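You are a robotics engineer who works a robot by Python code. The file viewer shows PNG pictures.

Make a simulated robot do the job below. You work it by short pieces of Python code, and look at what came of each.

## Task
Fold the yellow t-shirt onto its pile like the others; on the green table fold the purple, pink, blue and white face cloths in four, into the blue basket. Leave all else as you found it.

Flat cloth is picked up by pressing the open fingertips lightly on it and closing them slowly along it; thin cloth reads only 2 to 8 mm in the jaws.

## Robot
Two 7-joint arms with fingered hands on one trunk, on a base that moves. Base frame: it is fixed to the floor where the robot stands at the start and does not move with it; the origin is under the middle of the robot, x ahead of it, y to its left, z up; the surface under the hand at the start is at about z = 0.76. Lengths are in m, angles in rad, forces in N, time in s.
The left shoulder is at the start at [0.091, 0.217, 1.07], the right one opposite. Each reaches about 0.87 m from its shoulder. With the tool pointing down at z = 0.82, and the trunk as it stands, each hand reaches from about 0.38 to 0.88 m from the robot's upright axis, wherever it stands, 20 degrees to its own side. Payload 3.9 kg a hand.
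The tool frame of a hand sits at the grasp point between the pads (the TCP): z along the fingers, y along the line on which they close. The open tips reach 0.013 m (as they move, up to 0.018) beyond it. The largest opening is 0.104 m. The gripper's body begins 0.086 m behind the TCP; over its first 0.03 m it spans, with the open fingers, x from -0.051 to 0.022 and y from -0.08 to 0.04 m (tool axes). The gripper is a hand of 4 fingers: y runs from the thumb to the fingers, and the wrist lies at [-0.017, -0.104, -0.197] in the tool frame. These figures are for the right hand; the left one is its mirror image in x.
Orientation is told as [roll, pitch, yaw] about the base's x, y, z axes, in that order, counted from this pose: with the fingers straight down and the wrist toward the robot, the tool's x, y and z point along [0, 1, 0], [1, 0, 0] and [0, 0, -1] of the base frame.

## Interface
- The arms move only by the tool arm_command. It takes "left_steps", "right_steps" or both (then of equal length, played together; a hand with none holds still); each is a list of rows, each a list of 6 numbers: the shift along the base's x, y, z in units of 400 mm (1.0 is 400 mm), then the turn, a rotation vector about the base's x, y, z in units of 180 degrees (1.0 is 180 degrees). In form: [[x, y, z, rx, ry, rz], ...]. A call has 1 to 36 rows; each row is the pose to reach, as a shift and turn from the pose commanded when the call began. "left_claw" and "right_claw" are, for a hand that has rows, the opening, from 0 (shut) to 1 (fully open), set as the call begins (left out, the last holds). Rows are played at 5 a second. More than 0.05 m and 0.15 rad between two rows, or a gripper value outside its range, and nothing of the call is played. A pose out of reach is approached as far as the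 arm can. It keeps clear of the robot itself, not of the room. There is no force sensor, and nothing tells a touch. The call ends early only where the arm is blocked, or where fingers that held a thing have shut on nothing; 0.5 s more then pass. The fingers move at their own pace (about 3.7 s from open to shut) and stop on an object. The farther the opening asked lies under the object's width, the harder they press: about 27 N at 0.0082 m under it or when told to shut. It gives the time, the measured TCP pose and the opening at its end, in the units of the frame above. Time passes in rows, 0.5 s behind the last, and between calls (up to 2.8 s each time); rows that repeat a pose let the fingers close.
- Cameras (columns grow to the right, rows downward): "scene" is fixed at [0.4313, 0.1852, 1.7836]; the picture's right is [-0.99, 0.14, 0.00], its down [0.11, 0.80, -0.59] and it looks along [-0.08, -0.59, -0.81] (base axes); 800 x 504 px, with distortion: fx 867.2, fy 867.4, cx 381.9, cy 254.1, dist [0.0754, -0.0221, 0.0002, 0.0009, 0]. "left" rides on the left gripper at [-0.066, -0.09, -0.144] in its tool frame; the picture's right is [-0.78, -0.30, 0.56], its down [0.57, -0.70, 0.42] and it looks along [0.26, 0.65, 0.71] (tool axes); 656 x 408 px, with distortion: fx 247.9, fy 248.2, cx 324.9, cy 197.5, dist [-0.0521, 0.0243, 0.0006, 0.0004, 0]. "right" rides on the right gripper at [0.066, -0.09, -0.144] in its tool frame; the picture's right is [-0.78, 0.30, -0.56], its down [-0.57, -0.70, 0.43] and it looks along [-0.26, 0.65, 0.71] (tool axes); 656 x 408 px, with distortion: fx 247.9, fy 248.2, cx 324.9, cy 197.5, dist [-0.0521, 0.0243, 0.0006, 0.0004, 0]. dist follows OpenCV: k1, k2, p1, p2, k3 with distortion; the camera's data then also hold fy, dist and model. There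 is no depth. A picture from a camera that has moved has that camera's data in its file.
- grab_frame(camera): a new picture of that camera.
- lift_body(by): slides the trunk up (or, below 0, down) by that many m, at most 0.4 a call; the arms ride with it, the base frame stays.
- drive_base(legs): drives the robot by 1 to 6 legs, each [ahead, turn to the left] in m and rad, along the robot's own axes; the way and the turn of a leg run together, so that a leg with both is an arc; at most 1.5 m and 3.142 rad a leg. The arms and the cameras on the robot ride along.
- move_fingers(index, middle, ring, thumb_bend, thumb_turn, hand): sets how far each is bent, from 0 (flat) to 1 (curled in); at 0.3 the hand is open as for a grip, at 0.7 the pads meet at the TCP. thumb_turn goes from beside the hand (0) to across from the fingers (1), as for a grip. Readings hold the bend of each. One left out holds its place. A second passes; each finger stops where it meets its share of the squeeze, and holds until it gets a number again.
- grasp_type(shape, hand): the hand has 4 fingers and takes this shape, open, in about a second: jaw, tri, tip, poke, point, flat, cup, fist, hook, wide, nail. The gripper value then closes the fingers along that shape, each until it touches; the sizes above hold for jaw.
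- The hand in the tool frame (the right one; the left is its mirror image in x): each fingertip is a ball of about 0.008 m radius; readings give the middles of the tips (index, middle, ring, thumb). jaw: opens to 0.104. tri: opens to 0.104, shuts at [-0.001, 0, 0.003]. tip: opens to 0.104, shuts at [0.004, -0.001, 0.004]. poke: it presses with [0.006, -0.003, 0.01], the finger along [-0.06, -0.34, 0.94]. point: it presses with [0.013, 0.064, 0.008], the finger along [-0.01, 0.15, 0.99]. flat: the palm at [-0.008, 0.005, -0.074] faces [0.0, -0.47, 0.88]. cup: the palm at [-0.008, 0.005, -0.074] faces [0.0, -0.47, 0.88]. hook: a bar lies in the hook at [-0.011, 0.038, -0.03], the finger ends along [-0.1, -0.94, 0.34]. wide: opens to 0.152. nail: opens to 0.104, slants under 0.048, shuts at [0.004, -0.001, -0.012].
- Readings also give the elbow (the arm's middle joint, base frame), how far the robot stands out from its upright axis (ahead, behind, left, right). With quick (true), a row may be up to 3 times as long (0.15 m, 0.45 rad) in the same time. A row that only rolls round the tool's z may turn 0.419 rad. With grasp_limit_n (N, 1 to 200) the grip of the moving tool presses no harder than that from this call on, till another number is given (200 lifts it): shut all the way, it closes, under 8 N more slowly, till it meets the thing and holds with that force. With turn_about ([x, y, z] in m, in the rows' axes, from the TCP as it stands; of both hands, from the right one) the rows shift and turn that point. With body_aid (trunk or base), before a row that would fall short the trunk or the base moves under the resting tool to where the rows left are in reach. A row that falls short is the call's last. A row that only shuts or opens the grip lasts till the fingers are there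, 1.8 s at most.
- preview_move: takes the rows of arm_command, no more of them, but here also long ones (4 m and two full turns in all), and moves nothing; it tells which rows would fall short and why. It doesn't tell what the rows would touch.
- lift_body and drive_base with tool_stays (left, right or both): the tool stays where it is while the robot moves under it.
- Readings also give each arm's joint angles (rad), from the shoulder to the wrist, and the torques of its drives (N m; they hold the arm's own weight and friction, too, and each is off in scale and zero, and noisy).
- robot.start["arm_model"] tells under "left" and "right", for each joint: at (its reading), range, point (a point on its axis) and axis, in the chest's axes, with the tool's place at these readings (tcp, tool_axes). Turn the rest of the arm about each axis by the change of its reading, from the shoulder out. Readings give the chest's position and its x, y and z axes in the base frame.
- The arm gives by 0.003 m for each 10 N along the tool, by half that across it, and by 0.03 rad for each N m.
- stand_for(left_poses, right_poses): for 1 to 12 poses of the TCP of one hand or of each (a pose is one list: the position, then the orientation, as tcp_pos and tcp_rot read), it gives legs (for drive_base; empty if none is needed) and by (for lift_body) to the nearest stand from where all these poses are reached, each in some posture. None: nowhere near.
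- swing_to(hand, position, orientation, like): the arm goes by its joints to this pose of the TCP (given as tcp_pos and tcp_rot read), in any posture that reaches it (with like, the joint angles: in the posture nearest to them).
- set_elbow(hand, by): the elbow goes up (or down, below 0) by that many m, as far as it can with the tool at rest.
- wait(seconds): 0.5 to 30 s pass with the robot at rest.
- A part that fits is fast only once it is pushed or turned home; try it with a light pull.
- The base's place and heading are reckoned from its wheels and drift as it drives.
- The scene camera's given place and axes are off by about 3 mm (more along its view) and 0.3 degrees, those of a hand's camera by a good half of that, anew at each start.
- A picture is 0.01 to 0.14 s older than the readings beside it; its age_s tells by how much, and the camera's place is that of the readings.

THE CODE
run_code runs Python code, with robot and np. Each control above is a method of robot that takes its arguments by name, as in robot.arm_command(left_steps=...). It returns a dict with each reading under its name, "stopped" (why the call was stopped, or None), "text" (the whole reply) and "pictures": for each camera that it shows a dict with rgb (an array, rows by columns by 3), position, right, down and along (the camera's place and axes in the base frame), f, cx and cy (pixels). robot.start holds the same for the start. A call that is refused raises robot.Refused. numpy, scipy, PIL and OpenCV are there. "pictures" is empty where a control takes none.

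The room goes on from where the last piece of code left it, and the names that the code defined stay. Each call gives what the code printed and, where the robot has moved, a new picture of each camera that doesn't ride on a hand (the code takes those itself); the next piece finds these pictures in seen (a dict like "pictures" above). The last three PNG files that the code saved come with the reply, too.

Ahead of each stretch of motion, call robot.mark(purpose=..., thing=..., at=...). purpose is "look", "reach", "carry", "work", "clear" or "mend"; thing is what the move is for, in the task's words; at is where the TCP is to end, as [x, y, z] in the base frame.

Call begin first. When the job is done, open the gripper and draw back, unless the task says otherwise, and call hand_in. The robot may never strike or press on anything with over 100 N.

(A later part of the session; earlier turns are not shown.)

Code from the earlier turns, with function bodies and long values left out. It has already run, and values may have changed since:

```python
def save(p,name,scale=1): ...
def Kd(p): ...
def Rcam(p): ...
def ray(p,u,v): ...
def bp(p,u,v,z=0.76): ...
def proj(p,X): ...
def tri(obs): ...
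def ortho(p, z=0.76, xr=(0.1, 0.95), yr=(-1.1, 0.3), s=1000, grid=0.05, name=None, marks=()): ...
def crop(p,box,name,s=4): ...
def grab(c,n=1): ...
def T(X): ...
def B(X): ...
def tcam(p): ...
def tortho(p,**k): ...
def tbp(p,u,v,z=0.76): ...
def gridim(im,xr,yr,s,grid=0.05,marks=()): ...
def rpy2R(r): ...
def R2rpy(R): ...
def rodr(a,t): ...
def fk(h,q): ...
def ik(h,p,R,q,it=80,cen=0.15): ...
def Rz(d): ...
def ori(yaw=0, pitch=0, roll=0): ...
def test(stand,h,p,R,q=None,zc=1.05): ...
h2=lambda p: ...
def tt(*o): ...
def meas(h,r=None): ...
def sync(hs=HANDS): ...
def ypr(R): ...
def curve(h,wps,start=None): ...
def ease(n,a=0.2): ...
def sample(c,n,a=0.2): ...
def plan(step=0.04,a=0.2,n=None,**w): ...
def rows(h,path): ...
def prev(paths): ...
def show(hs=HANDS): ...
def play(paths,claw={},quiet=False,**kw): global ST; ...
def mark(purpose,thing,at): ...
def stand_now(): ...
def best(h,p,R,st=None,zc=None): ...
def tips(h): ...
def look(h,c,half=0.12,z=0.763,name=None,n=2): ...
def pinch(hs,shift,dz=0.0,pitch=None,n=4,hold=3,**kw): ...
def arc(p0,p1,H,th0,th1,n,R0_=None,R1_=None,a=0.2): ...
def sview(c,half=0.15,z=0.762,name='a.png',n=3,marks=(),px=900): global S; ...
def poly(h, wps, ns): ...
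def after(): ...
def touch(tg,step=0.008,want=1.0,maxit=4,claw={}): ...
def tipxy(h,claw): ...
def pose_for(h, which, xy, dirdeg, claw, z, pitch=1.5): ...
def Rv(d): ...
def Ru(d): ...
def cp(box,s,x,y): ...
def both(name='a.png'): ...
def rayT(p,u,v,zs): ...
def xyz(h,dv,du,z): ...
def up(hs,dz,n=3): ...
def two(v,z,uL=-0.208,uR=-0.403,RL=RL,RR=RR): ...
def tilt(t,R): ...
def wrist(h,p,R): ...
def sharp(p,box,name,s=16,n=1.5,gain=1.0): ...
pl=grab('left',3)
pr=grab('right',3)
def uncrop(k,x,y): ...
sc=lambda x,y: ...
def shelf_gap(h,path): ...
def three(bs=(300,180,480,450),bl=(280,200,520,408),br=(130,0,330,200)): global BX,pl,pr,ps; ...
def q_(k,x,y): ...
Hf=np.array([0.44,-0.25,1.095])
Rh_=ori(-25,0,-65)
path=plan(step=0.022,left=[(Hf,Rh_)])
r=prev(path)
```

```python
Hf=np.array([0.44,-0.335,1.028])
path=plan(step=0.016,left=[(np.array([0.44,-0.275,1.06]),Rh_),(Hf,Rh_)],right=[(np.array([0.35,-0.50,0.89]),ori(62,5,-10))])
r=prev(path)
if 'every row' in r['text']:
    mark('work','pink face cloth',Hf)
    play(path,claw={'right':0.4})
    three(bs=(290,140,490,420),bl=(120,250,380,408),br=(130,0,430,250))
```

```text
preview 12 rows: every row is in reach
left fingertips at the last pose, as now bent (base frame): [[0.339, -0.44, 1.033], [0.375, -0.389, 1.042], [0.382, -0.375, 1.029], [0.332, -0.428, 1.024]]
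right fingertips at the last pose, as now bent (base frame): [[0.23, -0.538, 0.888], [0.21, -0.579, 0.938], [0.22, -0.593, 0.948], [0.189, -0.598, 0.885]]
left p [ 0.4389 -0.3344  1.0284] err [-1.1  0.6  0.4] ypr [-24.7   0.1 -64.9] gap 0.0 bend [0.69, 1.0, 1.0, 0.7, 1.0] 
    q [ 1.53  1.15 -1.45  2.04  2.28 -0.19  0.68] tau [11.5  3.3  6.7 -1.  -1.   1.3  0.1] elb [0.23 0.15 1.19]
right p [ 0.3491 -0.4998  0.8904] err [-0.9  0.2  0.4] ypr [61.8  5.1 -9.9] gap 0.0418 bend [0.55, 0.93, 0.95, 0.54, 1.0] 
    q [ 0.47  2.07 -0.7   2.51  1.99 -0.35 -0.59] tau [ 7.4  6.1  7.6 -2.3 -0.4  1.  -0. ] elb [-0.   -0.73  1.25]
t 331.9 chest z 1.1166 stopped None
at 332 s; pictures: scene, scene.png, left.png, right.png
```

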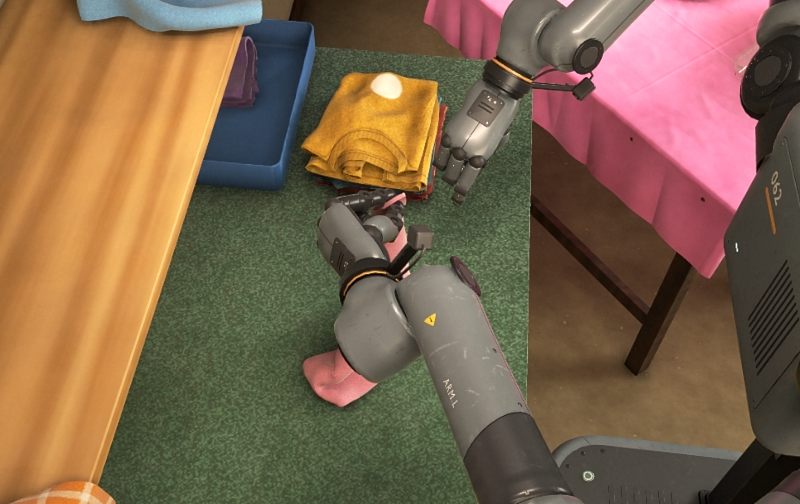

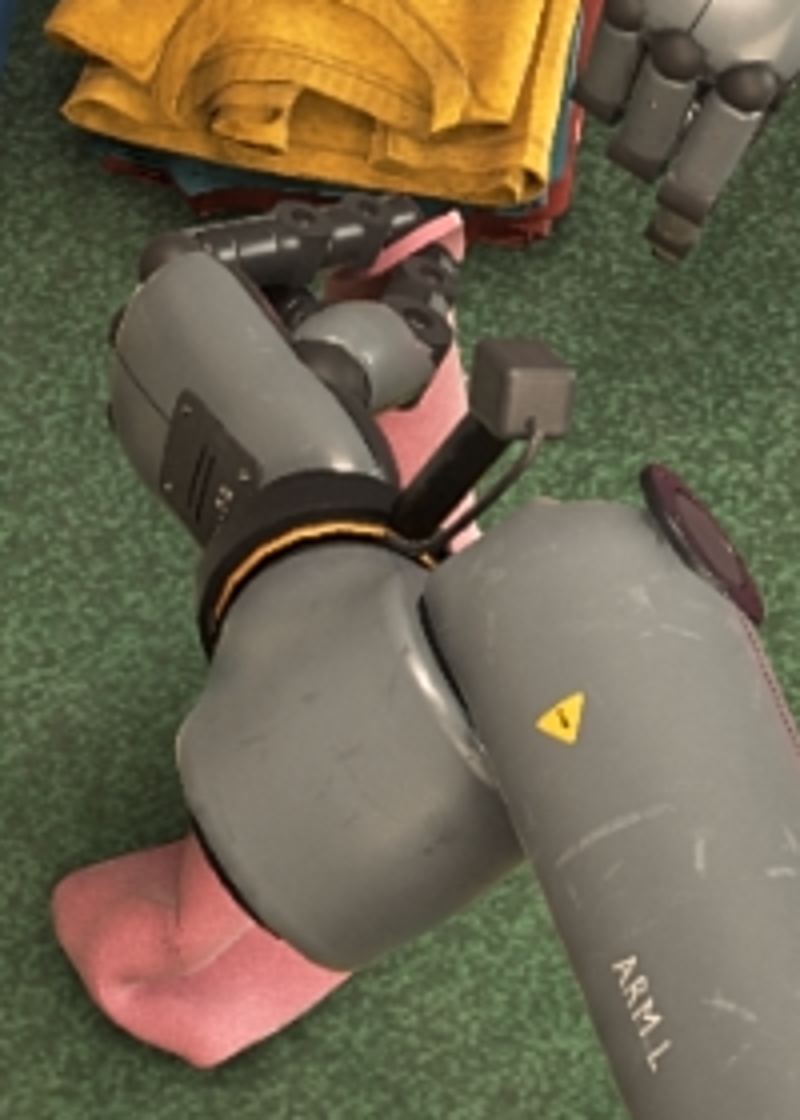

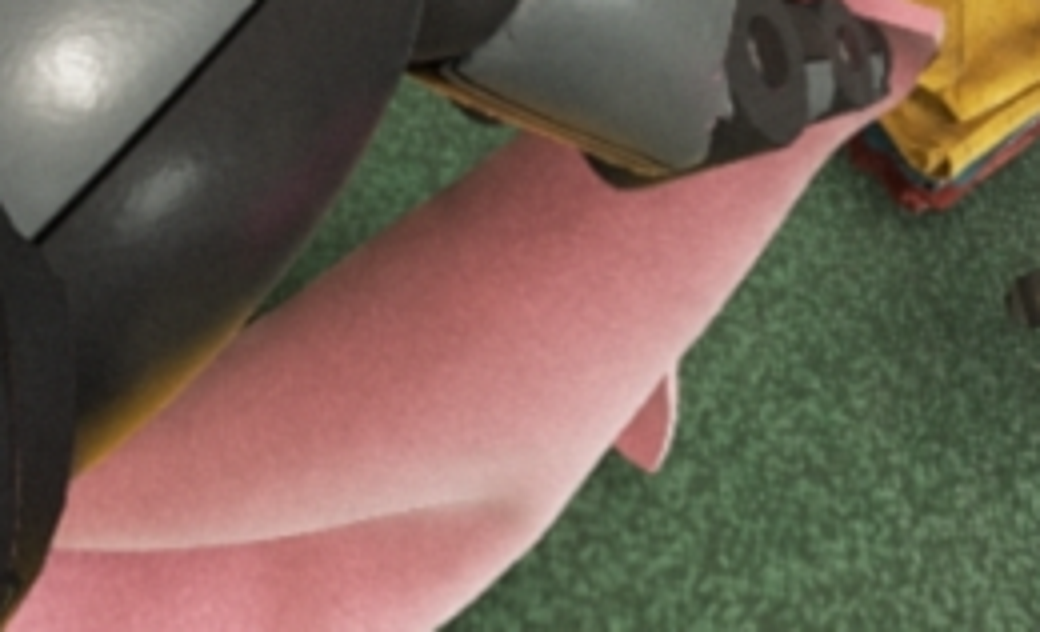

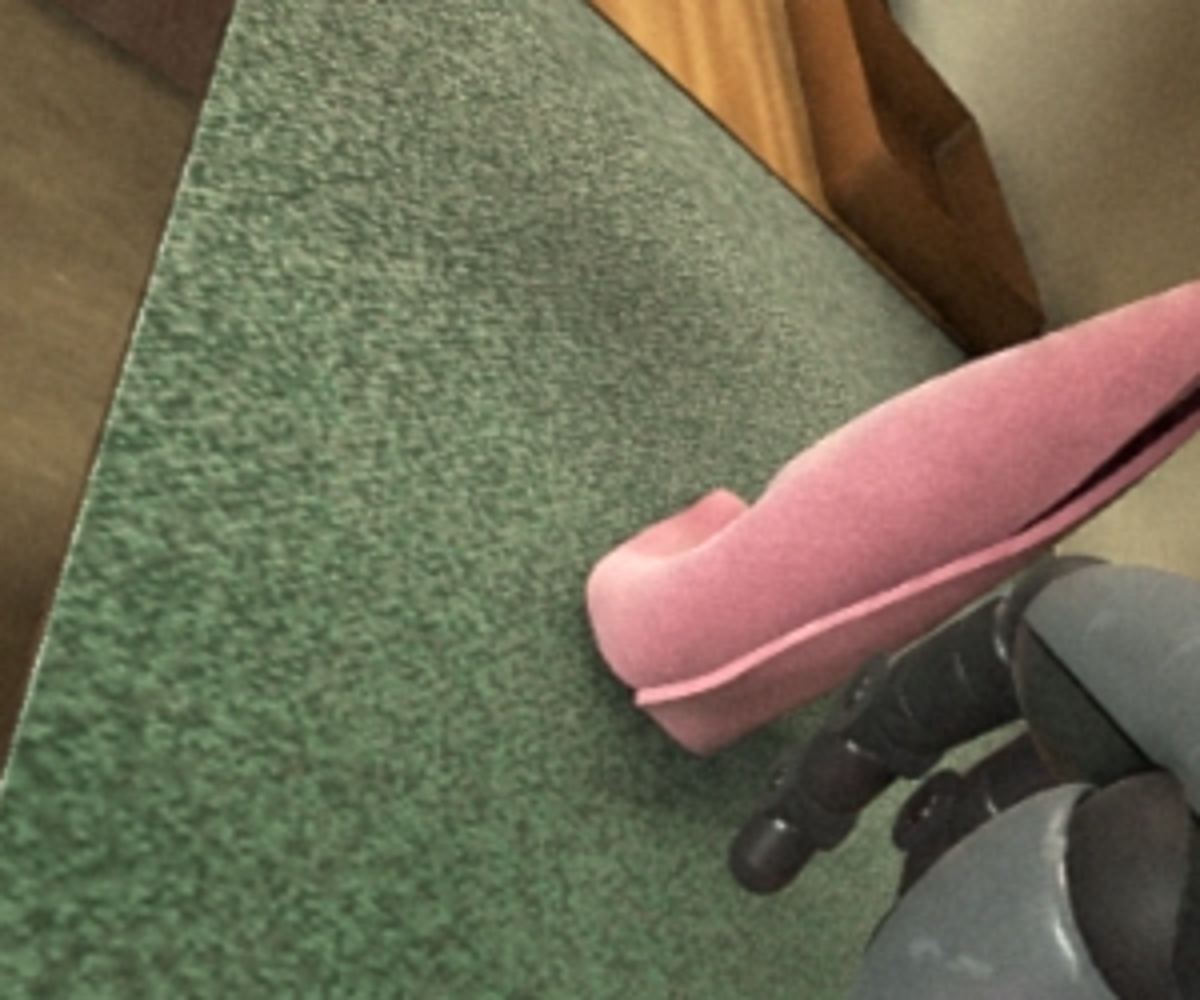

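```python
three(bs=(290,140,490,420),bl=(120,250,380,408),br=(130,0,430,250))
print('C2',tt(q_('l',655,470),q_('r',640,697)))
for a in ((672,400),(678,362)):
  for b in ((740,670),(790,635),(850,608),(920,580)):
    print(a,b,tt(q_('l',*a),q_('r',*b)))
print('bottom edge',tt(q_('l',615,442),q_('r',665,722)),tt(q_('l',615,442),q_('r',700,752)))
print('table pt', tbp(pr,*cp(BX['r'],4,590,600),0.775),tbp(pr,*cp(BX['r'],4,700,752),0.79))
```

```text
C2 (array([ 0.3963, -0.3732,  0.7999]), array([0.001, 0.001]))
(672, 400) (740, 670) (array([ 0.4094, -0.3744,  0.8319]), array([0.0021, 0.0021]))
(672, 400) (790, 635) (array([ 0.4115, -0.3677,  0.849 ]), array([0.0054, 0.0054]))
(672, 400) (850, 608) (array([ 0.4148, -0.3626,  0.8662]), array([0.0106, 0.0106]))
(672, 400) (920, 580) (array([ 0.4184, -0.3577,  0.885 ]), array([0.0166, 0.0166]))
(678, 362) (740, 670) (array([ 0.4128, -0.3778,  0.8343]), array([0.0031, 0.0031]))
(678, 362) (790, 635) (array([ 0.4148, -0.371 ,  0.851 ]), array([0.0005, 0.0005]))
(678, 362) (850, 608) (array([ 0.418 , -0.3657,  0.8678]), array([0.0059, 0.0059]))
(678, 362) (920, 580) (array([ 0.4216, -0.3606,  0.8863]), array([0.0122, 0.0122]))
bottom edge (array([ 0.4123, -0.3718,  0.7912]), array([0.0026, 0.0026])) (array([ 0.4182, -0.3769,  0.7924]), array([0.0104, 0.0104]))
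table pt [ 0.397  -0.3193  0.775 ] [ 0.4312 -0.3788  0.79  ]
at 332 s; pictures: scene.png, left.png, right.png
```

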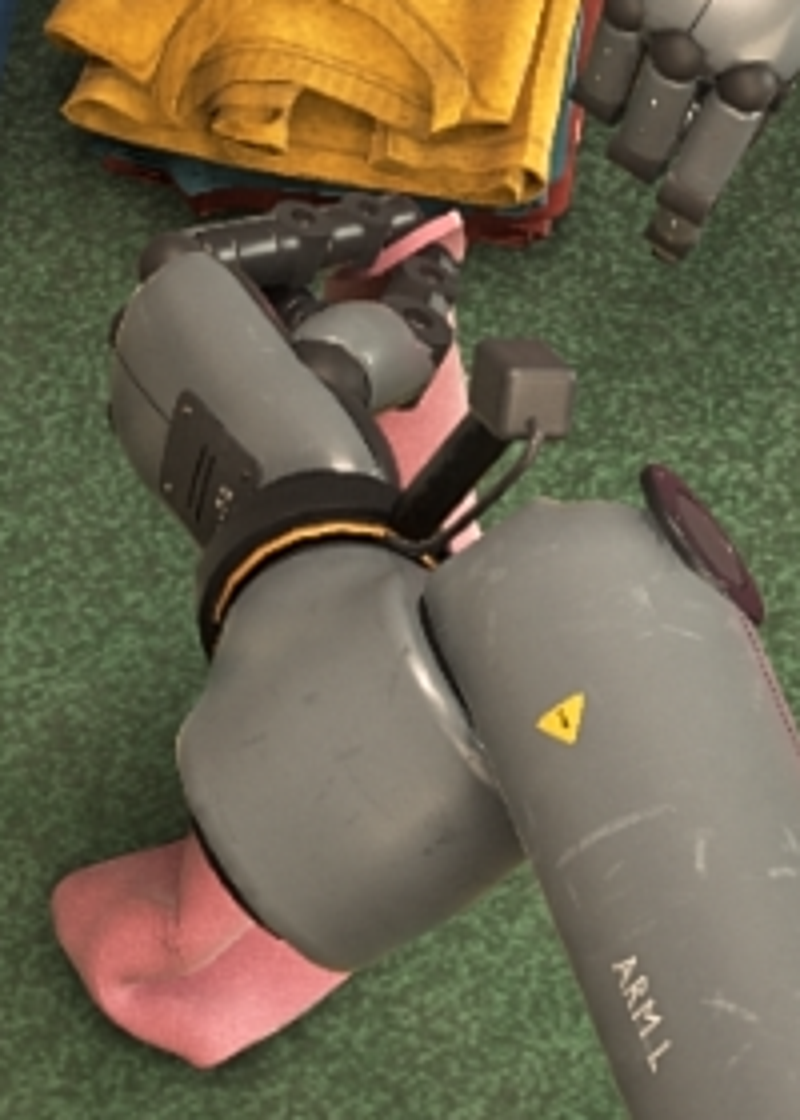

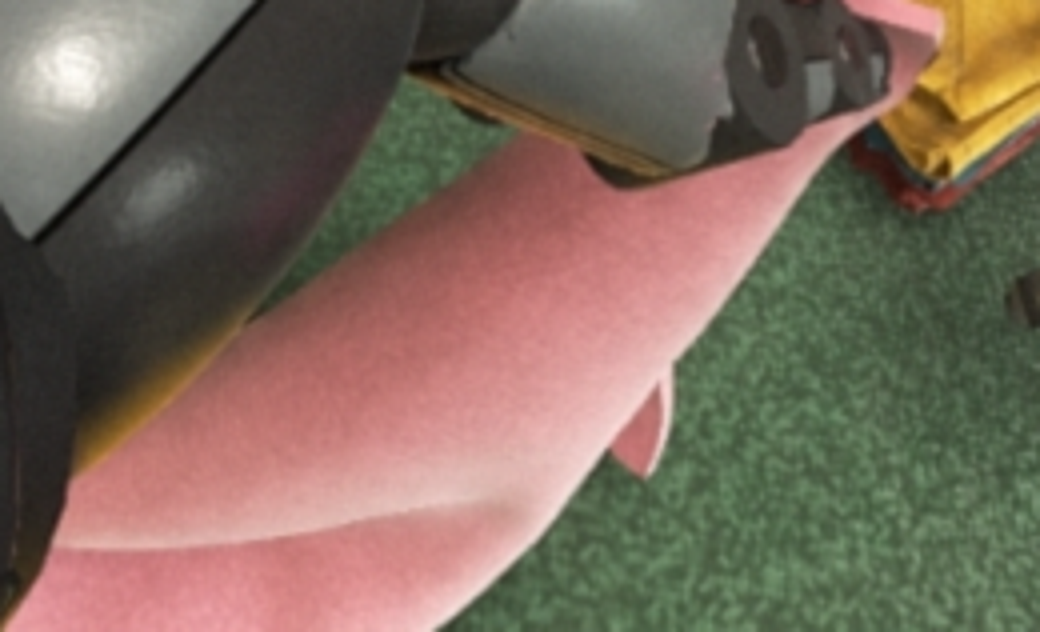

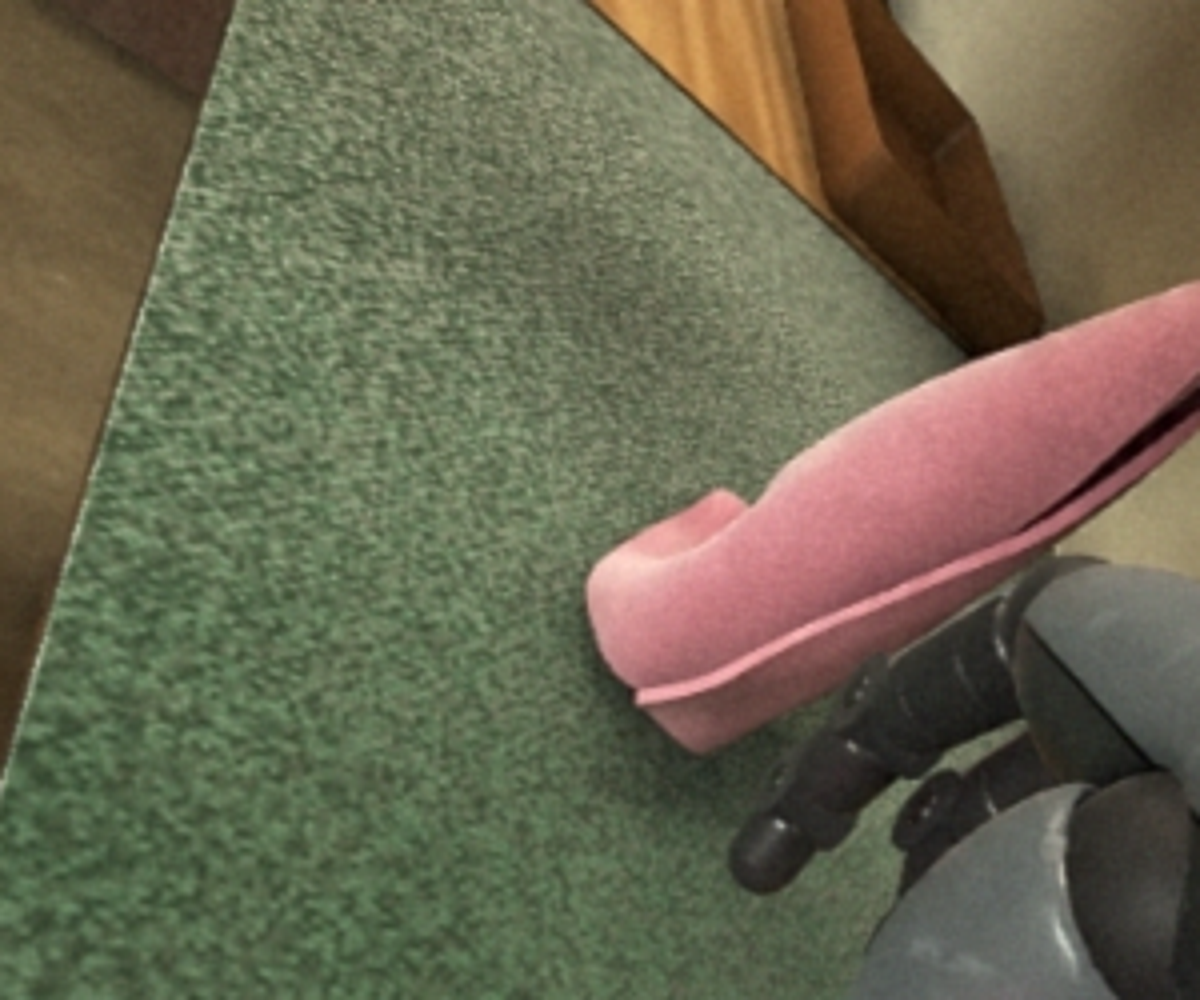

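```python
Qp=np.array([0.415,-0.373,0.812])
for yaw,pi,ro in ((80,0,-65),(70,0,-65),(70,10,-65),(70,0,-55),(80,0,-50),(60,0,-65)):
    Rg=ori(yaw,pi,ro); pre=Qp+[-0.045,-0.003,0.012]
    print(yaw,pi,ro,best('right',Qp,Rg),best('right',pre,Rg)[0])
    prev(plan(step=0.03,right=[(pre,Rg),(Qp,Rg)]))
```

```text
80 0 -65 (np.float64(0.32), array([ 0.17,  1.15, -1.  ,  2.19, -0.72, -0.51,  0.32]), array([ 0.04, -0.73,  0.98])) 0.19
preview 16 rows: right hand would fall short: row 5, 6, 7, 8, 9, 10, 11, 12, 13, 14, 15, 16 (row 5: joint 4, 5 at its end (1 is at the shoulder); short by 0.01 m and 0.052 rad; another posture of the arm reaches the last pose; with body_aid the robot looks for a place from which the rows are in reach)
right fingertips at the last pose, as now bent (base frame): [[0.319, -0.438, 0.803], [0.272, -0.452, 0.842], [0.272, -0.455, 0.863], [0.298, -0.492, 0.812]]
70 0 -65 (np.float64(0.31), array([ 0.15,  1.02, -1.02,  2.21, -0.68, -0.76,  0.22]), array([ 0.04, -0.71,  0.95])) 0.18
preview 15 rows: right hand would fall short: row 4, 5, 6, 7, 8, 9, 10, 11, 12, 13, 14, 15 (row 4: joint 2, 4, 5 at its end (1 is at the shoulder); short by 0.006 m and 0.035 rad; another posture of the arm reaches the last pose; with body_aid the robot looks for a place from which the rows are in reach)
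right fingertips at the last pose, as now bent (base frame): [[0.323, -0.441, 0.803], [0.275, -0.446, 0.842], [0.274, -0.449, 0.863], [0.293, -0.49, 0.812]]
70 10 -65 (np.float64(0.38), array([ 0.06,  1.01, -0.93,  2.14, -0.94, -0.62,  0.55]), array([ 0.02, -0.71,  0.94])) 0.25
preview 15 rows: right hand would fall short: row 4, 5, 6, 7, 8, 9, 10, 11, 12, 13, 14, 15 (row 4: joint 4, 5 at its end (1 is at the shoulder); short by 0.007 m and 0.035 rad; another posture of the arm reaches the last pose; with body_aid the robot looks for a place from which the rows are in reach)
right fingertips at the last pose, as now bent (base frame): [[0.324, -0.44, 0.808], [0.272, -0.45, 0.841], [0.269, -0.456, 0.861], [0.293, -0.49, 0.806]]
70 0 -55 (np.float64(0.23), array([ 0.26,  1.1 , -1.05,  2.28, -0.37, -0.79,  0.2 ]), array([ 0.06, -0.72,  0.97])) 0.1
preview 13 rows: right hand would fall short: row 4, 5, 6, 7, 8, 9, 10, 11, 12, 13 (row 4: joint 2, 4, 5 at its end (1 is at the shoulder); short by 0.009 m and 0.035 rad; another posture of the arm reaches the last pose; with body_aid the robot looks for a place from which the rows are in reach)
right fingertips at the last pose, as now bent (base frame): [[0.322, -0.44, 0.803], [0.279, -0.449, 0.848], [0.281, -0.454, 0.868], [0.293, -0.49, 0.811]]
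80 0 -50 (np.float64(0.22), array([ 0.43,  1.29, -1.16,  2.29, -0.22, -0.54,  0.24]), array([ 0.08, -0.74,  1.03])) 0.09
preview 12 rows: right hand would fall short: row 5, 6, 7, 8, 9, 10, 11, 12 (row 5: joint 2, 4, 5 at its end (1 is at the shoulder); short by 0.011 m and 0.052 rad; another posture of the arm reaches the last pose; with body_aid the robot looks for a place from which the rows are in reach)
right fingertips at the last pose, as now bent (base frame): [[0.317, -0.437, 0.803], [0.28, -0.456, 0.851], [0.285, -0.461, 0.871], [0.297, -0.492, 0.811]]
60 0 -65 (np.float64(0.34), array([ 0.1 ,  0.83, -0.99,  2.18, -0.7 , -0.96,  0.12]), array([ 0.03, -0.67,  0.91])) 0.22
preview 15 rows: right hand would fall short: row 4, 5, 6, 7, 8, 9, 10, 11, 12, 13, 14, 15 (row 4: joint 2, 4, 5 at its end (1 is at the shoulder); short by 0.01 m and 0.052 rad; another posture of the arm reaches the last pose; with body_aid the robot looks for a place from which the rows are in reach)
right fingertips at the last pose, as now bent (base frame): [[0.327, -0.444, 0.803], [0.278, -0.441, 0.842], [0.277, -0.443, 0.863], [0.289, -0.487, 0.812]]
at 332 s; pictures: scene
```

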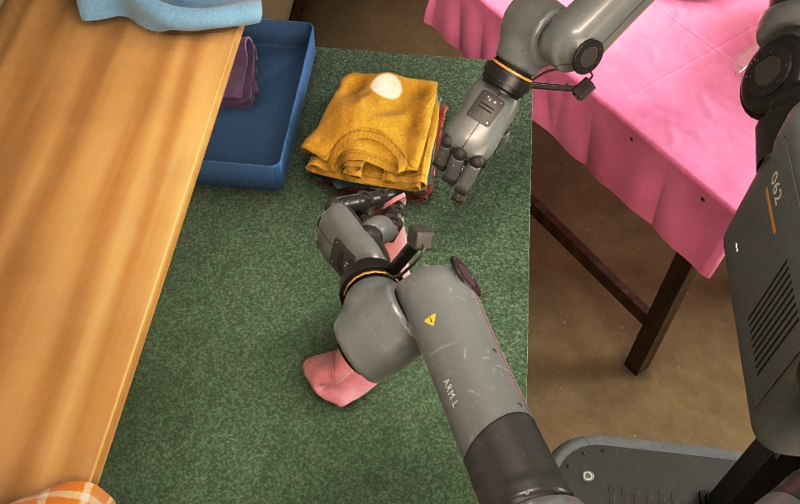

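```python
Rg=ori(74,4,-63); pre=Qp+[-0.045,-0.003,0.010]
mark('reach','pink face cloth',pre)
ST=robot.set_elbow(hand='right',by=-0.25); sync(['right']); show(['right'])
path=plan(step=0.025,right=[(np.array([0.345,-0.42,0.85]),ori(68,4,-40)),(pre,Rg)])
r=prev(path); prev({'right':path['right']+[(Qp,Rg)]})
if 'every row' in r['text']:
    play(path,claw={'right':0.28}); print(tips('right'))
    three(bs=(340,200,520,400),bl=(170,250,430,408),br=(180,100,480,350))
```

```text
right p [ 0.3491 -0.4998  0.8902] err [0. 0. 0.] ypr [61.8  5.1 -9.8] gap 0.0418 bend [0.55, 0.93, 0.95, 0.54, 1.0] 
    q [ 0.47  2.07 -0.7   2.51  1.99 -0.35 -0.59] tau [ 7.5  5.7  7.8 -2.4 -0.4  0.9 -0.1] elb [-0.   -0.73  1.25]
t 332.9 chest z 1.1166 stopped None
preview 16 rows: right hand would fall short: row 5, 6, 7, 8, 9, 10, 11, 12, 13, 14, 15, 16 (row 5: joint 4, 5 at its end (1 is at the shoulder); short by 0.006 m and 0.035 rad; another posture of the arm reaches the last pose; with body_aid the robot looks for a place from which the rows are in reach)
right fingertips at the last pose, as now bent (base frame): [[0.278, -0.431, 0.815], [0.23, -0.443, 0.853], [0.229, -0.447, 0.873], [0.251, -0.483, 0.819]]
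preview 17 rows: right hand would fall short: row 5, 6, 7, 8, 9, 10, 11, 12, 13, 14, 15, 16, 17 (row 5: joint 4, 5 at its end (1 is at the shoulder); short by 0.006 m and 0.035 rad; another posture of the arm reaches the last pose; with body_aid the robot looks for a place from which the rows are in reach)
right fingertips at the last pose, as now bent (base frame): [[0.323, -0.439, 0.805], [0.274, -0.451, 0.843], [0.273, -0.456, 0.863], [0.296, -0.491, 0.809]]
at 333 s; pictures: scene
```

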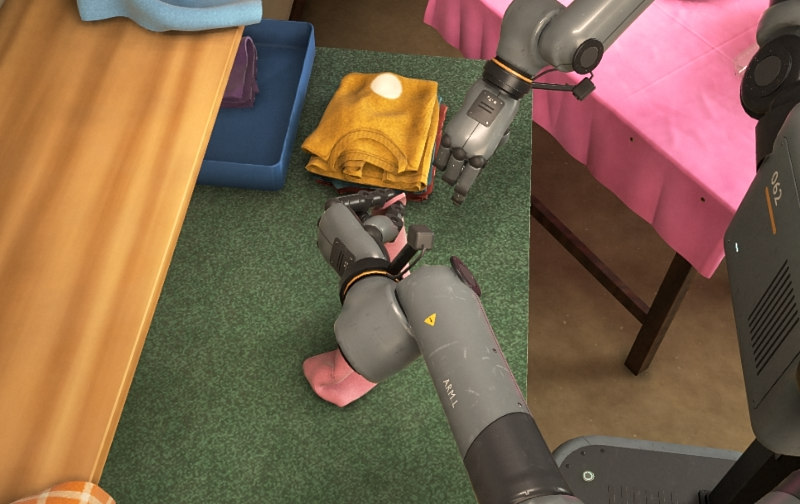

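```python
def fkT(h,q):
    s,zc=stand_now(); Rb=Rz(s[2]); o=np.array([s[0],s[1],zc]); p,R,pts,_=fk(h,q); return Rb@p+o,Rb@R,pts@Rb.T+o
qa=np.array(ST['right_joint angles']); s,zc=stand_now()
for P1,R1_ in ((np.array([0.355,-0.43,0.88]),ori(72,4,-55)),(np.array([0.36,-0.42,0.87]),ori(74,4,-63)),(np.array([0.37,-0.44,0.88]),ori(68,4,-20))):
    qb,e,er,mg,pts=test(s,'right',P1,R1_,np.array([0.17,1.1,-1.0,2.2,-0.7,-0.6,0.3]),zc); print('goal',P1,qb.round(2),e,mg)
    for t in np.linspace(0,1,7):
        p,R,pts=fkT('right',qa+(qb-qa)*t); print('  ',p.round(3),ypr(R).round(0),'cam',(p+R@[0.066,-0.09,-0.144]).round(2),'elb',pts[3].round(2))
```

```text
goal [ 0.355 -0.43   0.88 ] [ 0.01  1.68 -0.8   2.49 -0.63 -0.58  0.74] 0.02728583809479898 0.020000000000000018
   [ 0.349 -0.5    0.891] [ 62.   5. -10.] cam [ 0.22 -0.55  1.01] elb [-0.   -0.73  1.25]
   [ 0.358 -0.516  0.87 ] [ 64.  -1. -15.] cam [ 0.23 -0.55  0.99] elb [ 0.01 -0.74  1.23]
   [ 0.368 -0.524  0.856] [ 65.  -6. -22.] cam [ 0.23 -0.55  0.97] elb [ 0.01 -0.75  1.21]
   [ 0.378 -0.522  0.85 ] [ 65.  -8. -30.] cam [ 0.23 -0.54  0.95] elb [ 0.02 -0.75  1.19]
   [ 0.383 -0.508  0.851] [ 66.  -7. -39.] cam [ 0.22 -0.52  0.93] elb [ 0.02 -0.76  1.17]
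   [ 0.38  -0.484  0.858] [ 67.  -3. -47.] cam [ 0.21 -0.5   0.91] elb [ 0.01 -0.76  1.15]
   [ 0.367 -0.452  0.87 ] [ 70.   2. -56.] cam [ 0.19 -0.48  0.89] elb [ 0.01 -0.76  1.13]
goal [ 0.36 -0.42  0.87] [-0.04  1.5  -0.83  2.46 -0.83 -0.61  0.66] 5.3201767476029106e-08 0.04895903495251641
   [ 0.349 -0.5    0.891] [ 62.   5. -10.] cam [ 0.22 -0.55  1.01] elb [-0.   -0.73  1.25]
   [ 0.359 -0.512  0.864] [ 66.  -1. -16.] cam [ 0.23 -0.55  0.99] elb [ 0.01 -0.74  1.22]
   [ 0.371 -0.515  0.847] [ 68.  -5. -24.] cam [ 0.23 -0.54  0.96] elb [ 0.02 -0.75  1.19]
   [ 0.38  -0.506  0.839] [ 69.  -7. -33.] cam [ 0.23 -0.53  0.94] elb [ 0.02 -0.76  1.16]
   [ 0.384 -0.486  0.841] [ 70.  -6. -42.] cam [ 0.22 -0.51  0.91] elb [ 0.02 -0.76  1.13]
   [ 0.378 -0.456  0.851] [ 71.  -2. -53.] cam [ 0.2  -0.49  0.89] elb [ 0.01 -0.76  1.1 ]
   [ 0.36 -0.42  0.87] [ 74.   4. -63.] cam [ 0.18 -0.46  0.87] elb [ 0.   -0.76  1.07]
goal [ 0.37 -0.44  0.88] [ 0.07  1.63 -0.36  2.49  1.1  -0.59 -0.14] 0.02541693742414829 0.020000000000000018
   [ 0.349 -0.5    0.891] [ 62.   5. -10.] cam [ 0.22 -0.55  1.01] elb [-0.   -0.73  1.25]
   [ 0.351 -0.488  0.882] [ 65.   4. -11.] cam [ 0.23 -0.54  1.01] elb [ 0.01 -0.74  1.23]
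   [ 0.354 -0.478  0.876] [ 67.   3. -12.] cam [ 0.23 -0.53  1.  ] elb [ 0.02 -0.75  1.21]
   [ 0.359 -0.469  0.873] [ 68.   2. -13.] cam [ 0.23 -0.52  0.99] elb [ 0.02 -0.75  1.19]
   [ 0.366 -0.463  0.872] [ 68.   2. -15.] cam [ 0.24 -0.51  0.99] elb [ 0.02 -0.76  1.17]
   [ 0.375 -0.46   0.873] [ 67.   3. -18.] cam [ 0.24 -0.51  0.99] elb [ 0.02 -0.76  1.15]
   [ 0.385 -0.46   0.877] [ 65.   3. -20.] cam [ 0.24 -0.5   0.98] elb [ 0.02 -0.76  1.13]
at 333 s; pictures: none, as the robot has not moved
```

```python
def ok(paths):
    n=len(next(iter(paths.values()))); idx=list(range(n)) if n<=36 else list(np.linspace(0,n-1,36).round().astype(int))
    r=robot.preview_move(**{h+'_steps':rows(h,[paths[h][i] for i in idx]) for h in paths}); return 'every row' in r['text'], r['text'].split('\n')[0][:150]
for mid in ((0.36,-0.45,0.825),(0.37,-0.43,0.81)):
    for o in ((62,0,-15),(45,0,-25),(30,0,-30),(62,-15,-25),(45,-15,-30),(45,15,-30)):
        path=plan(step=0.025,right=[(np.array(mid),ori(*o)),(pre,Rg),(Qp,Rg)])
        print(mid,o,ok(path))
```

```text
(0.36, -0.45, 0.825) (62, 0, -15) (True, 'every row is in reach')
(0.36, -0.45, 0.825) (45, 0, -25) (False, 'right hand would fall short: row 5, 6, 7, 8, 9, 10, 11, 12, 13, 14, 15, 16, 17, 18, 19, 20, 21, 22 (row 5: joint 2, 5 at its end (1 is at the shoulder')
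(0.36, -0.45, 0.825) (30, 0, -30) (False, 'right hand would fall short: row 5, 6, 7, 8, 9, 10, 11, 12, 13, 14, 15, 16, 17, 18, 19, 20, 21, 22, 23, 24, 25, 26, 27, 28, 29 (row 5: joint 2, 4 at i')
(0.36, -0.45, 0.825) (62, -15, -25) (False, 'right hand would fall short: row 14, 15, 16, 17, 18, 19, 20, 21, 22 (row 14: joint 1, 2 at its end (1 is at the shoulder); short by 0.004 m and 0.035 ')
(0.36, -0.45, 0.825) (45, -15, -30) (False, 'right hand would fall short: row 4, 5, 6, 7, 8, 9, 10, 11, 12, 13, 14, 15, 16, 17, 18, 19, 20, 21, 22, 23, 24, 25, 26 (row 4: joint 2, 4 at its end (1')
(0.36, -0.45, 0.825) (45, 15, -30) (False, 'right hand would fall short: row 7, 8, 9, 10, 11, 12, 13, 14, 15, 16, 17, 18, 19, 20, 21, 22, 23 (row 7: joint 2, 4, 5 at its end (1 is at the shoulde')
(0.37, -0.43, 0.81) (62, 0, -15) (True, 'every row is in reach')
(0.37, -0.43, 0.81) (45, 0, -25) (False, 'right hand would fall short: row 5, 6, 7, 8, 9, 10, 11, 12, 13, 14, 15, 16, 17, 18, 19, 20, 21, 22, 23 (row 5: joint 2, 5 at its end (1 is at the shou')
(0.37, -0.43, 0.81) (30, 0, -30) (False, 'right hand would fall short: row 5, 6, 7, 8, 9, 10, 11, 12, 13, 14, 15, 16, 17, 18, 19, 20, 21, 22, 23, 24, 25, 26, 27, 28, 29 (row 5: joint 2 at its ')
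(0.37, -0.43, 0.81) (62, -15, -25) (True, 'every row is in reach')
(0.37, -0.43, 0.81) (45, -15, -30) (False, 'right hand would fall short: row 10, 11, 12, 13, 14, 15, 16, 17, 18, 19, 20, 21, 22, 23, 24, 25, 26 (row 10: joint 1, 2 at its end (1 is at the should')
(0.37, -0.43, 0.81) (45, 15, -30) (False, 'right hand would fall short: row 6, 7, 8, 9, 10, 11, 12, 13, 14, 15, 16, 17, 18, 19, 20, 21, 22, 23 (row 6: joint 2, 5 at its end (1 is at the shoulde')
at 333 s; pictures: scene
```

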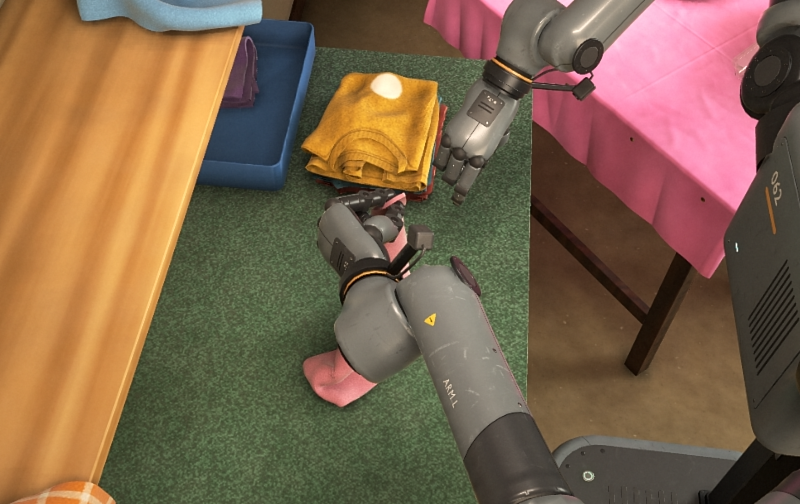

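```python
pre=np.array([0.368,-0.376,0.818])
w=[(np.array([0.358,-0.46,0.828]),ori(62,0,-15)),(np.array([0.358,-0.42,0.817]),ori(70,2,-46)),(pre,Rg)]
path=plan(step=0.028,right=w); o=ok(path); print(o,len(path['right']),ok(plan(step=0.028,right=w+[(Qp,Rg)])))
if o[0]:
    play(path,claw={'right':0.28}); print(tips('right'))
    three(bs=(340,200,520,400),bl=(170,250,430,408),br=(180,100,480,350))
```

```text
(False, "right hand would fall short: row 10, 11, 12, 13, 14, 15, 16 (row 10: the arm would meet the robot's body; short by 0.008 m and 0.105 rad; another post") 16 (False, "right hand would fall short: row 10, 11, 12, 13, 14, 15 (row 10: the arm would meet the robot's body; short by 0.007 m and 0.105 rad; another posture ")
at 333 s; pictures: scene
```

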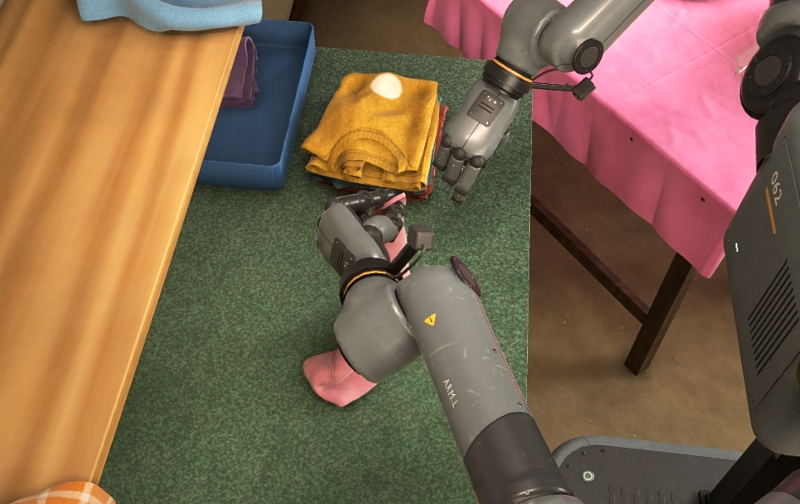

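```python
pre=np.array([0.369,-0.376,0.821])
w=[(np.array([0.36,-0.45,0.825]),ori(62,0,-15)),(pre,Rg)]
path=plan(step=0.025,right=w); o=ok(path); print(o,len(path['right']),ok({'right':path['right']+[(Qp,Rg)]}))
pts=np.array([[0.009,0.022,0.004],[-0.033,0.033,-0.038],[-0.04,0.03,-0.075],[-0.011,0.035,-0.03]])
for p,R in path['right'][4::2]: print((pts@R.T+p)[:,:2].round(3).tolist())
if o[0]:
    play(path,claw={'right':0.28}); print(tips('right'))
    three(bs=(340,200,520,400),bl=(170,250,430,408),br=(180,100,480,350))
```

```text
(True, 'every row is in reach') 18 (True, 'every row is in reach')
[[0.364, -0.426], [0.395, -0.43], [0.391, -0.432], [0.379, -0.42]]
[[0.367, -0.407], [0.39, -0.408], [0.381, -0.408], [0.376, -0.399]]
[[0.369, -0.39], [0.385, -0.388], [0.371, -0.386], [0.373, -0.379]]
[[0.371, -0.374], [0.379, -0.369], [0.36, -0.367], [0.369, -0.362]]
[[0.373, -0.363], [0.372, -0.355], [0.349, -0.352], [0.365, -0.349]]
[[0.374, -0.356], [0.365, -0.346], [0.338, -0.342], [0.361, -0.341]]
[[0.375, -0.354], [0.36, -0.343], [0.331, -0.339], [0.358, -0.338]]
right p [ 0.369  -0.3752  0.8219] err [-0.   0.8  0.9] ypr [ 74.    3.8 -63.4] gap 0.0276 bend [0.59, 0.93, 0.95, 0.59, 1.0] 
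    q [-0.5   0.42 -0.59  2.4  -0.19 -0.52 -0.96] tau [ 2.   0.3  1.8  7.  -0.6  1.2 -0.1] elb [-0.14 -0.57  0.87]
t 337.5 chest z 1.1157 stopped None
[[ 0.3759 -0.3545  0.8123]
 [ 0.3321 -0.3715  0.8519]
 [ 0.3333 -0.3754  0.8731]
 [ 0.3651 -0.3983  0.8195]]
at 338 s; pictures: scene, scene.png, left.png, right.png
```

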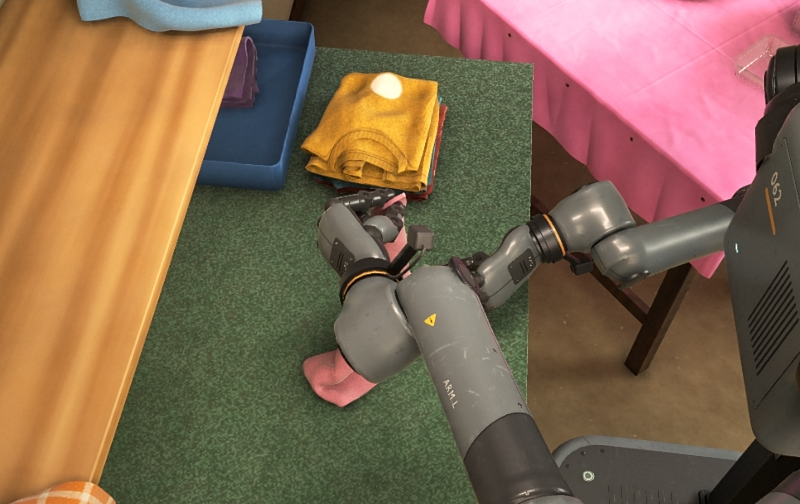

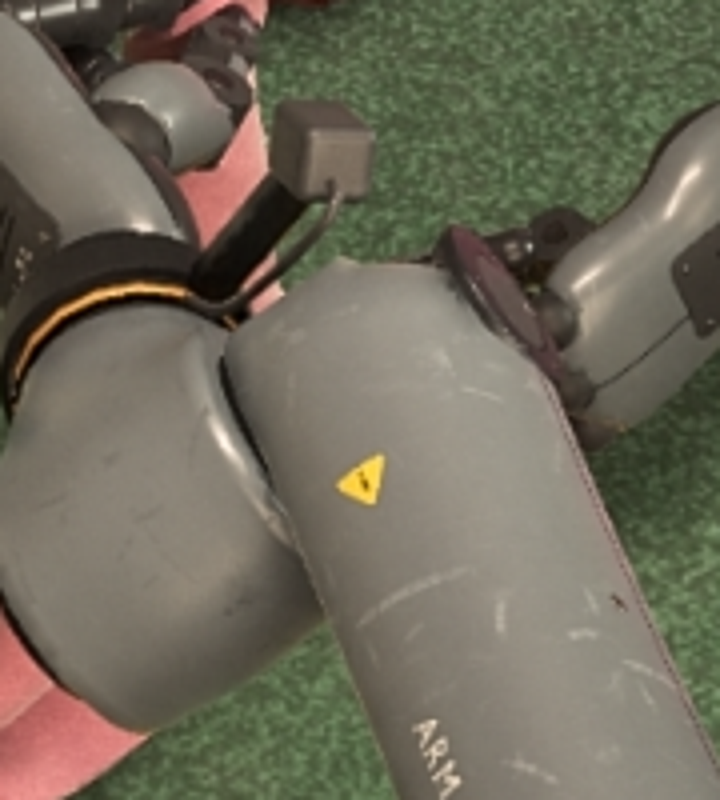

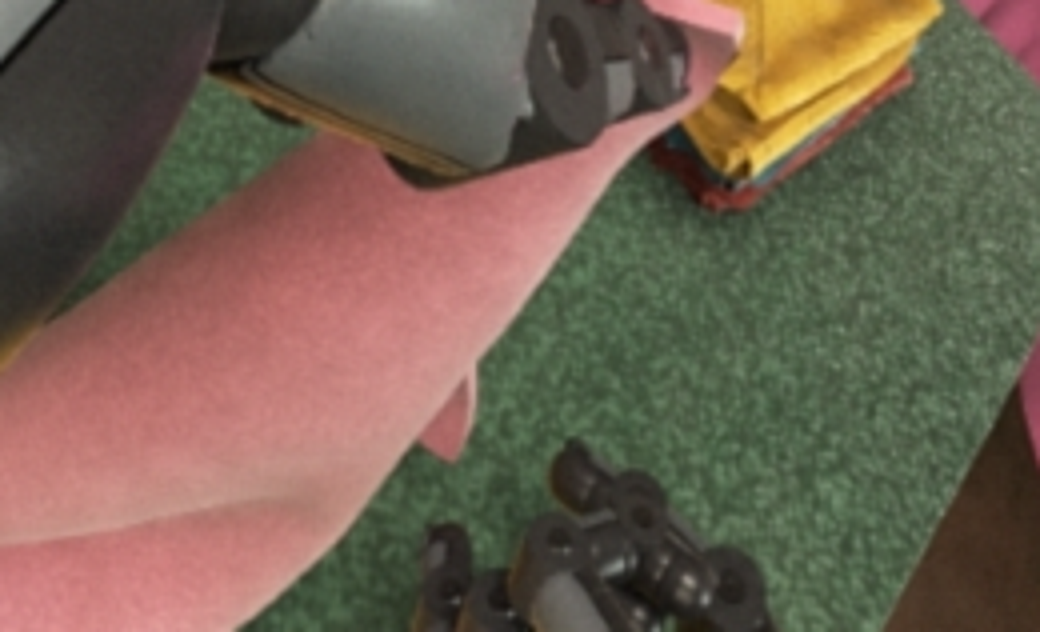

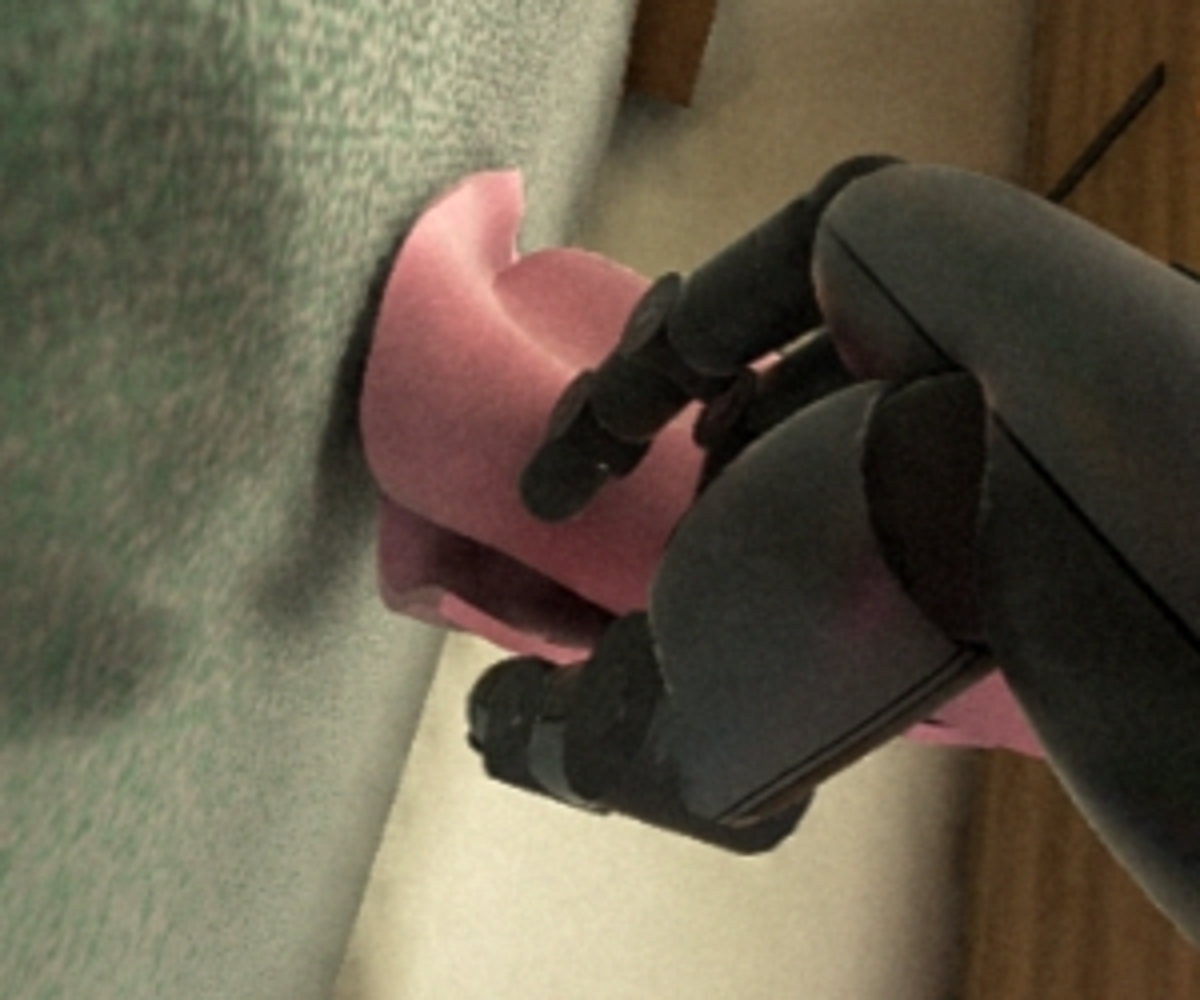

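```python
print('C2',tt(q_('l',455,462),q_('r',443,605)))
print('edge',tt(q_('l',475,390),q_('r',560,655)))
C=tt(q_('l',455,462),q_('r',443,605))[0]
for v in (0.41,0.425,0.44):
    for q in ((430,520),(560,590),(540,650)):
        o=T(pr['position']); d=tbp(pr,*cp(BX['r'],4,*q),0.0)-o; print(v,q,(o+d*(v-o[0])/d[0]).round(3),end=' ')
    print()
```

```text
C2 (array([ 0.3977, -0.377 ,  0.797 ]), array([0.0018, 0.0018]))
edge (array([ 0.4098, -0.3795,  0.824 ]), array([0., 0.]))
0.41 (430, 520) [ 0.41  -0.359  0.787] 0.41 (560, 590) [ 0.41  -0.366  0.82 ] 0.41 (540, 650) [ 0.41 -0.38  0.82] 
0.425 (430, 520) [ 0.425 -0.355  0.785] 0.425 (560, 590) [ 0.425 -0.362  0.82 ] 0.425 (540, 650) [ 0.425 -0.377  0.819] 
0.44 (430, 520) [ 0.44  -0.351  0.783] 0.44 (560, 590) [ 0.44  -0.359  0.82 ] 0.44 (540, 650) [ 0.44  -0.374  0.819]
at 338 s; pictures: none, as the robot has not moved
```

```python
Q1=np.array([0.413,-0.391,0.8145])
path=plan(step=0.012,right=[(np.array([0.385,-0.391,0.816]),Rg),(Q1,Rg)]); o=ok(path); print(o)
if o[0]:
    play(path); print(tips('right'))
    three(bs=(340,200,520,400),bl=(170,250,430,408),br=(230,130,430,330))
```

```text
(True, 'every row is in reach')
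right p [ 0.413  -0.3908  0.8148] err [-0.   0.2  0.3] ypr [ 74.    3.9 -63.4] gap 0.0276 bend [0.59, 0.93, 0.95, 0.59, 1.0] 
    q [-0.36  0.46 -0.52  2.3  -0.08 -0.53 -0.93] tau [ 4.7  0.8  3.2  6.9 -0.5  1.4 -0. ] elb [-0.1  -0.58  0.86]
t 339.1 chest z 1.1157 stopped None
[[ 0.4199 -0.3701  0.8053]
 [ 0.3761 -0.3871  0.8448]
 [ 0.3773 -0.3911  0.866 ]
 [ 0.4091 -0.4139  0.8124]]
at 339 s; pictures: scene, scene.png, left.png, right.png
```

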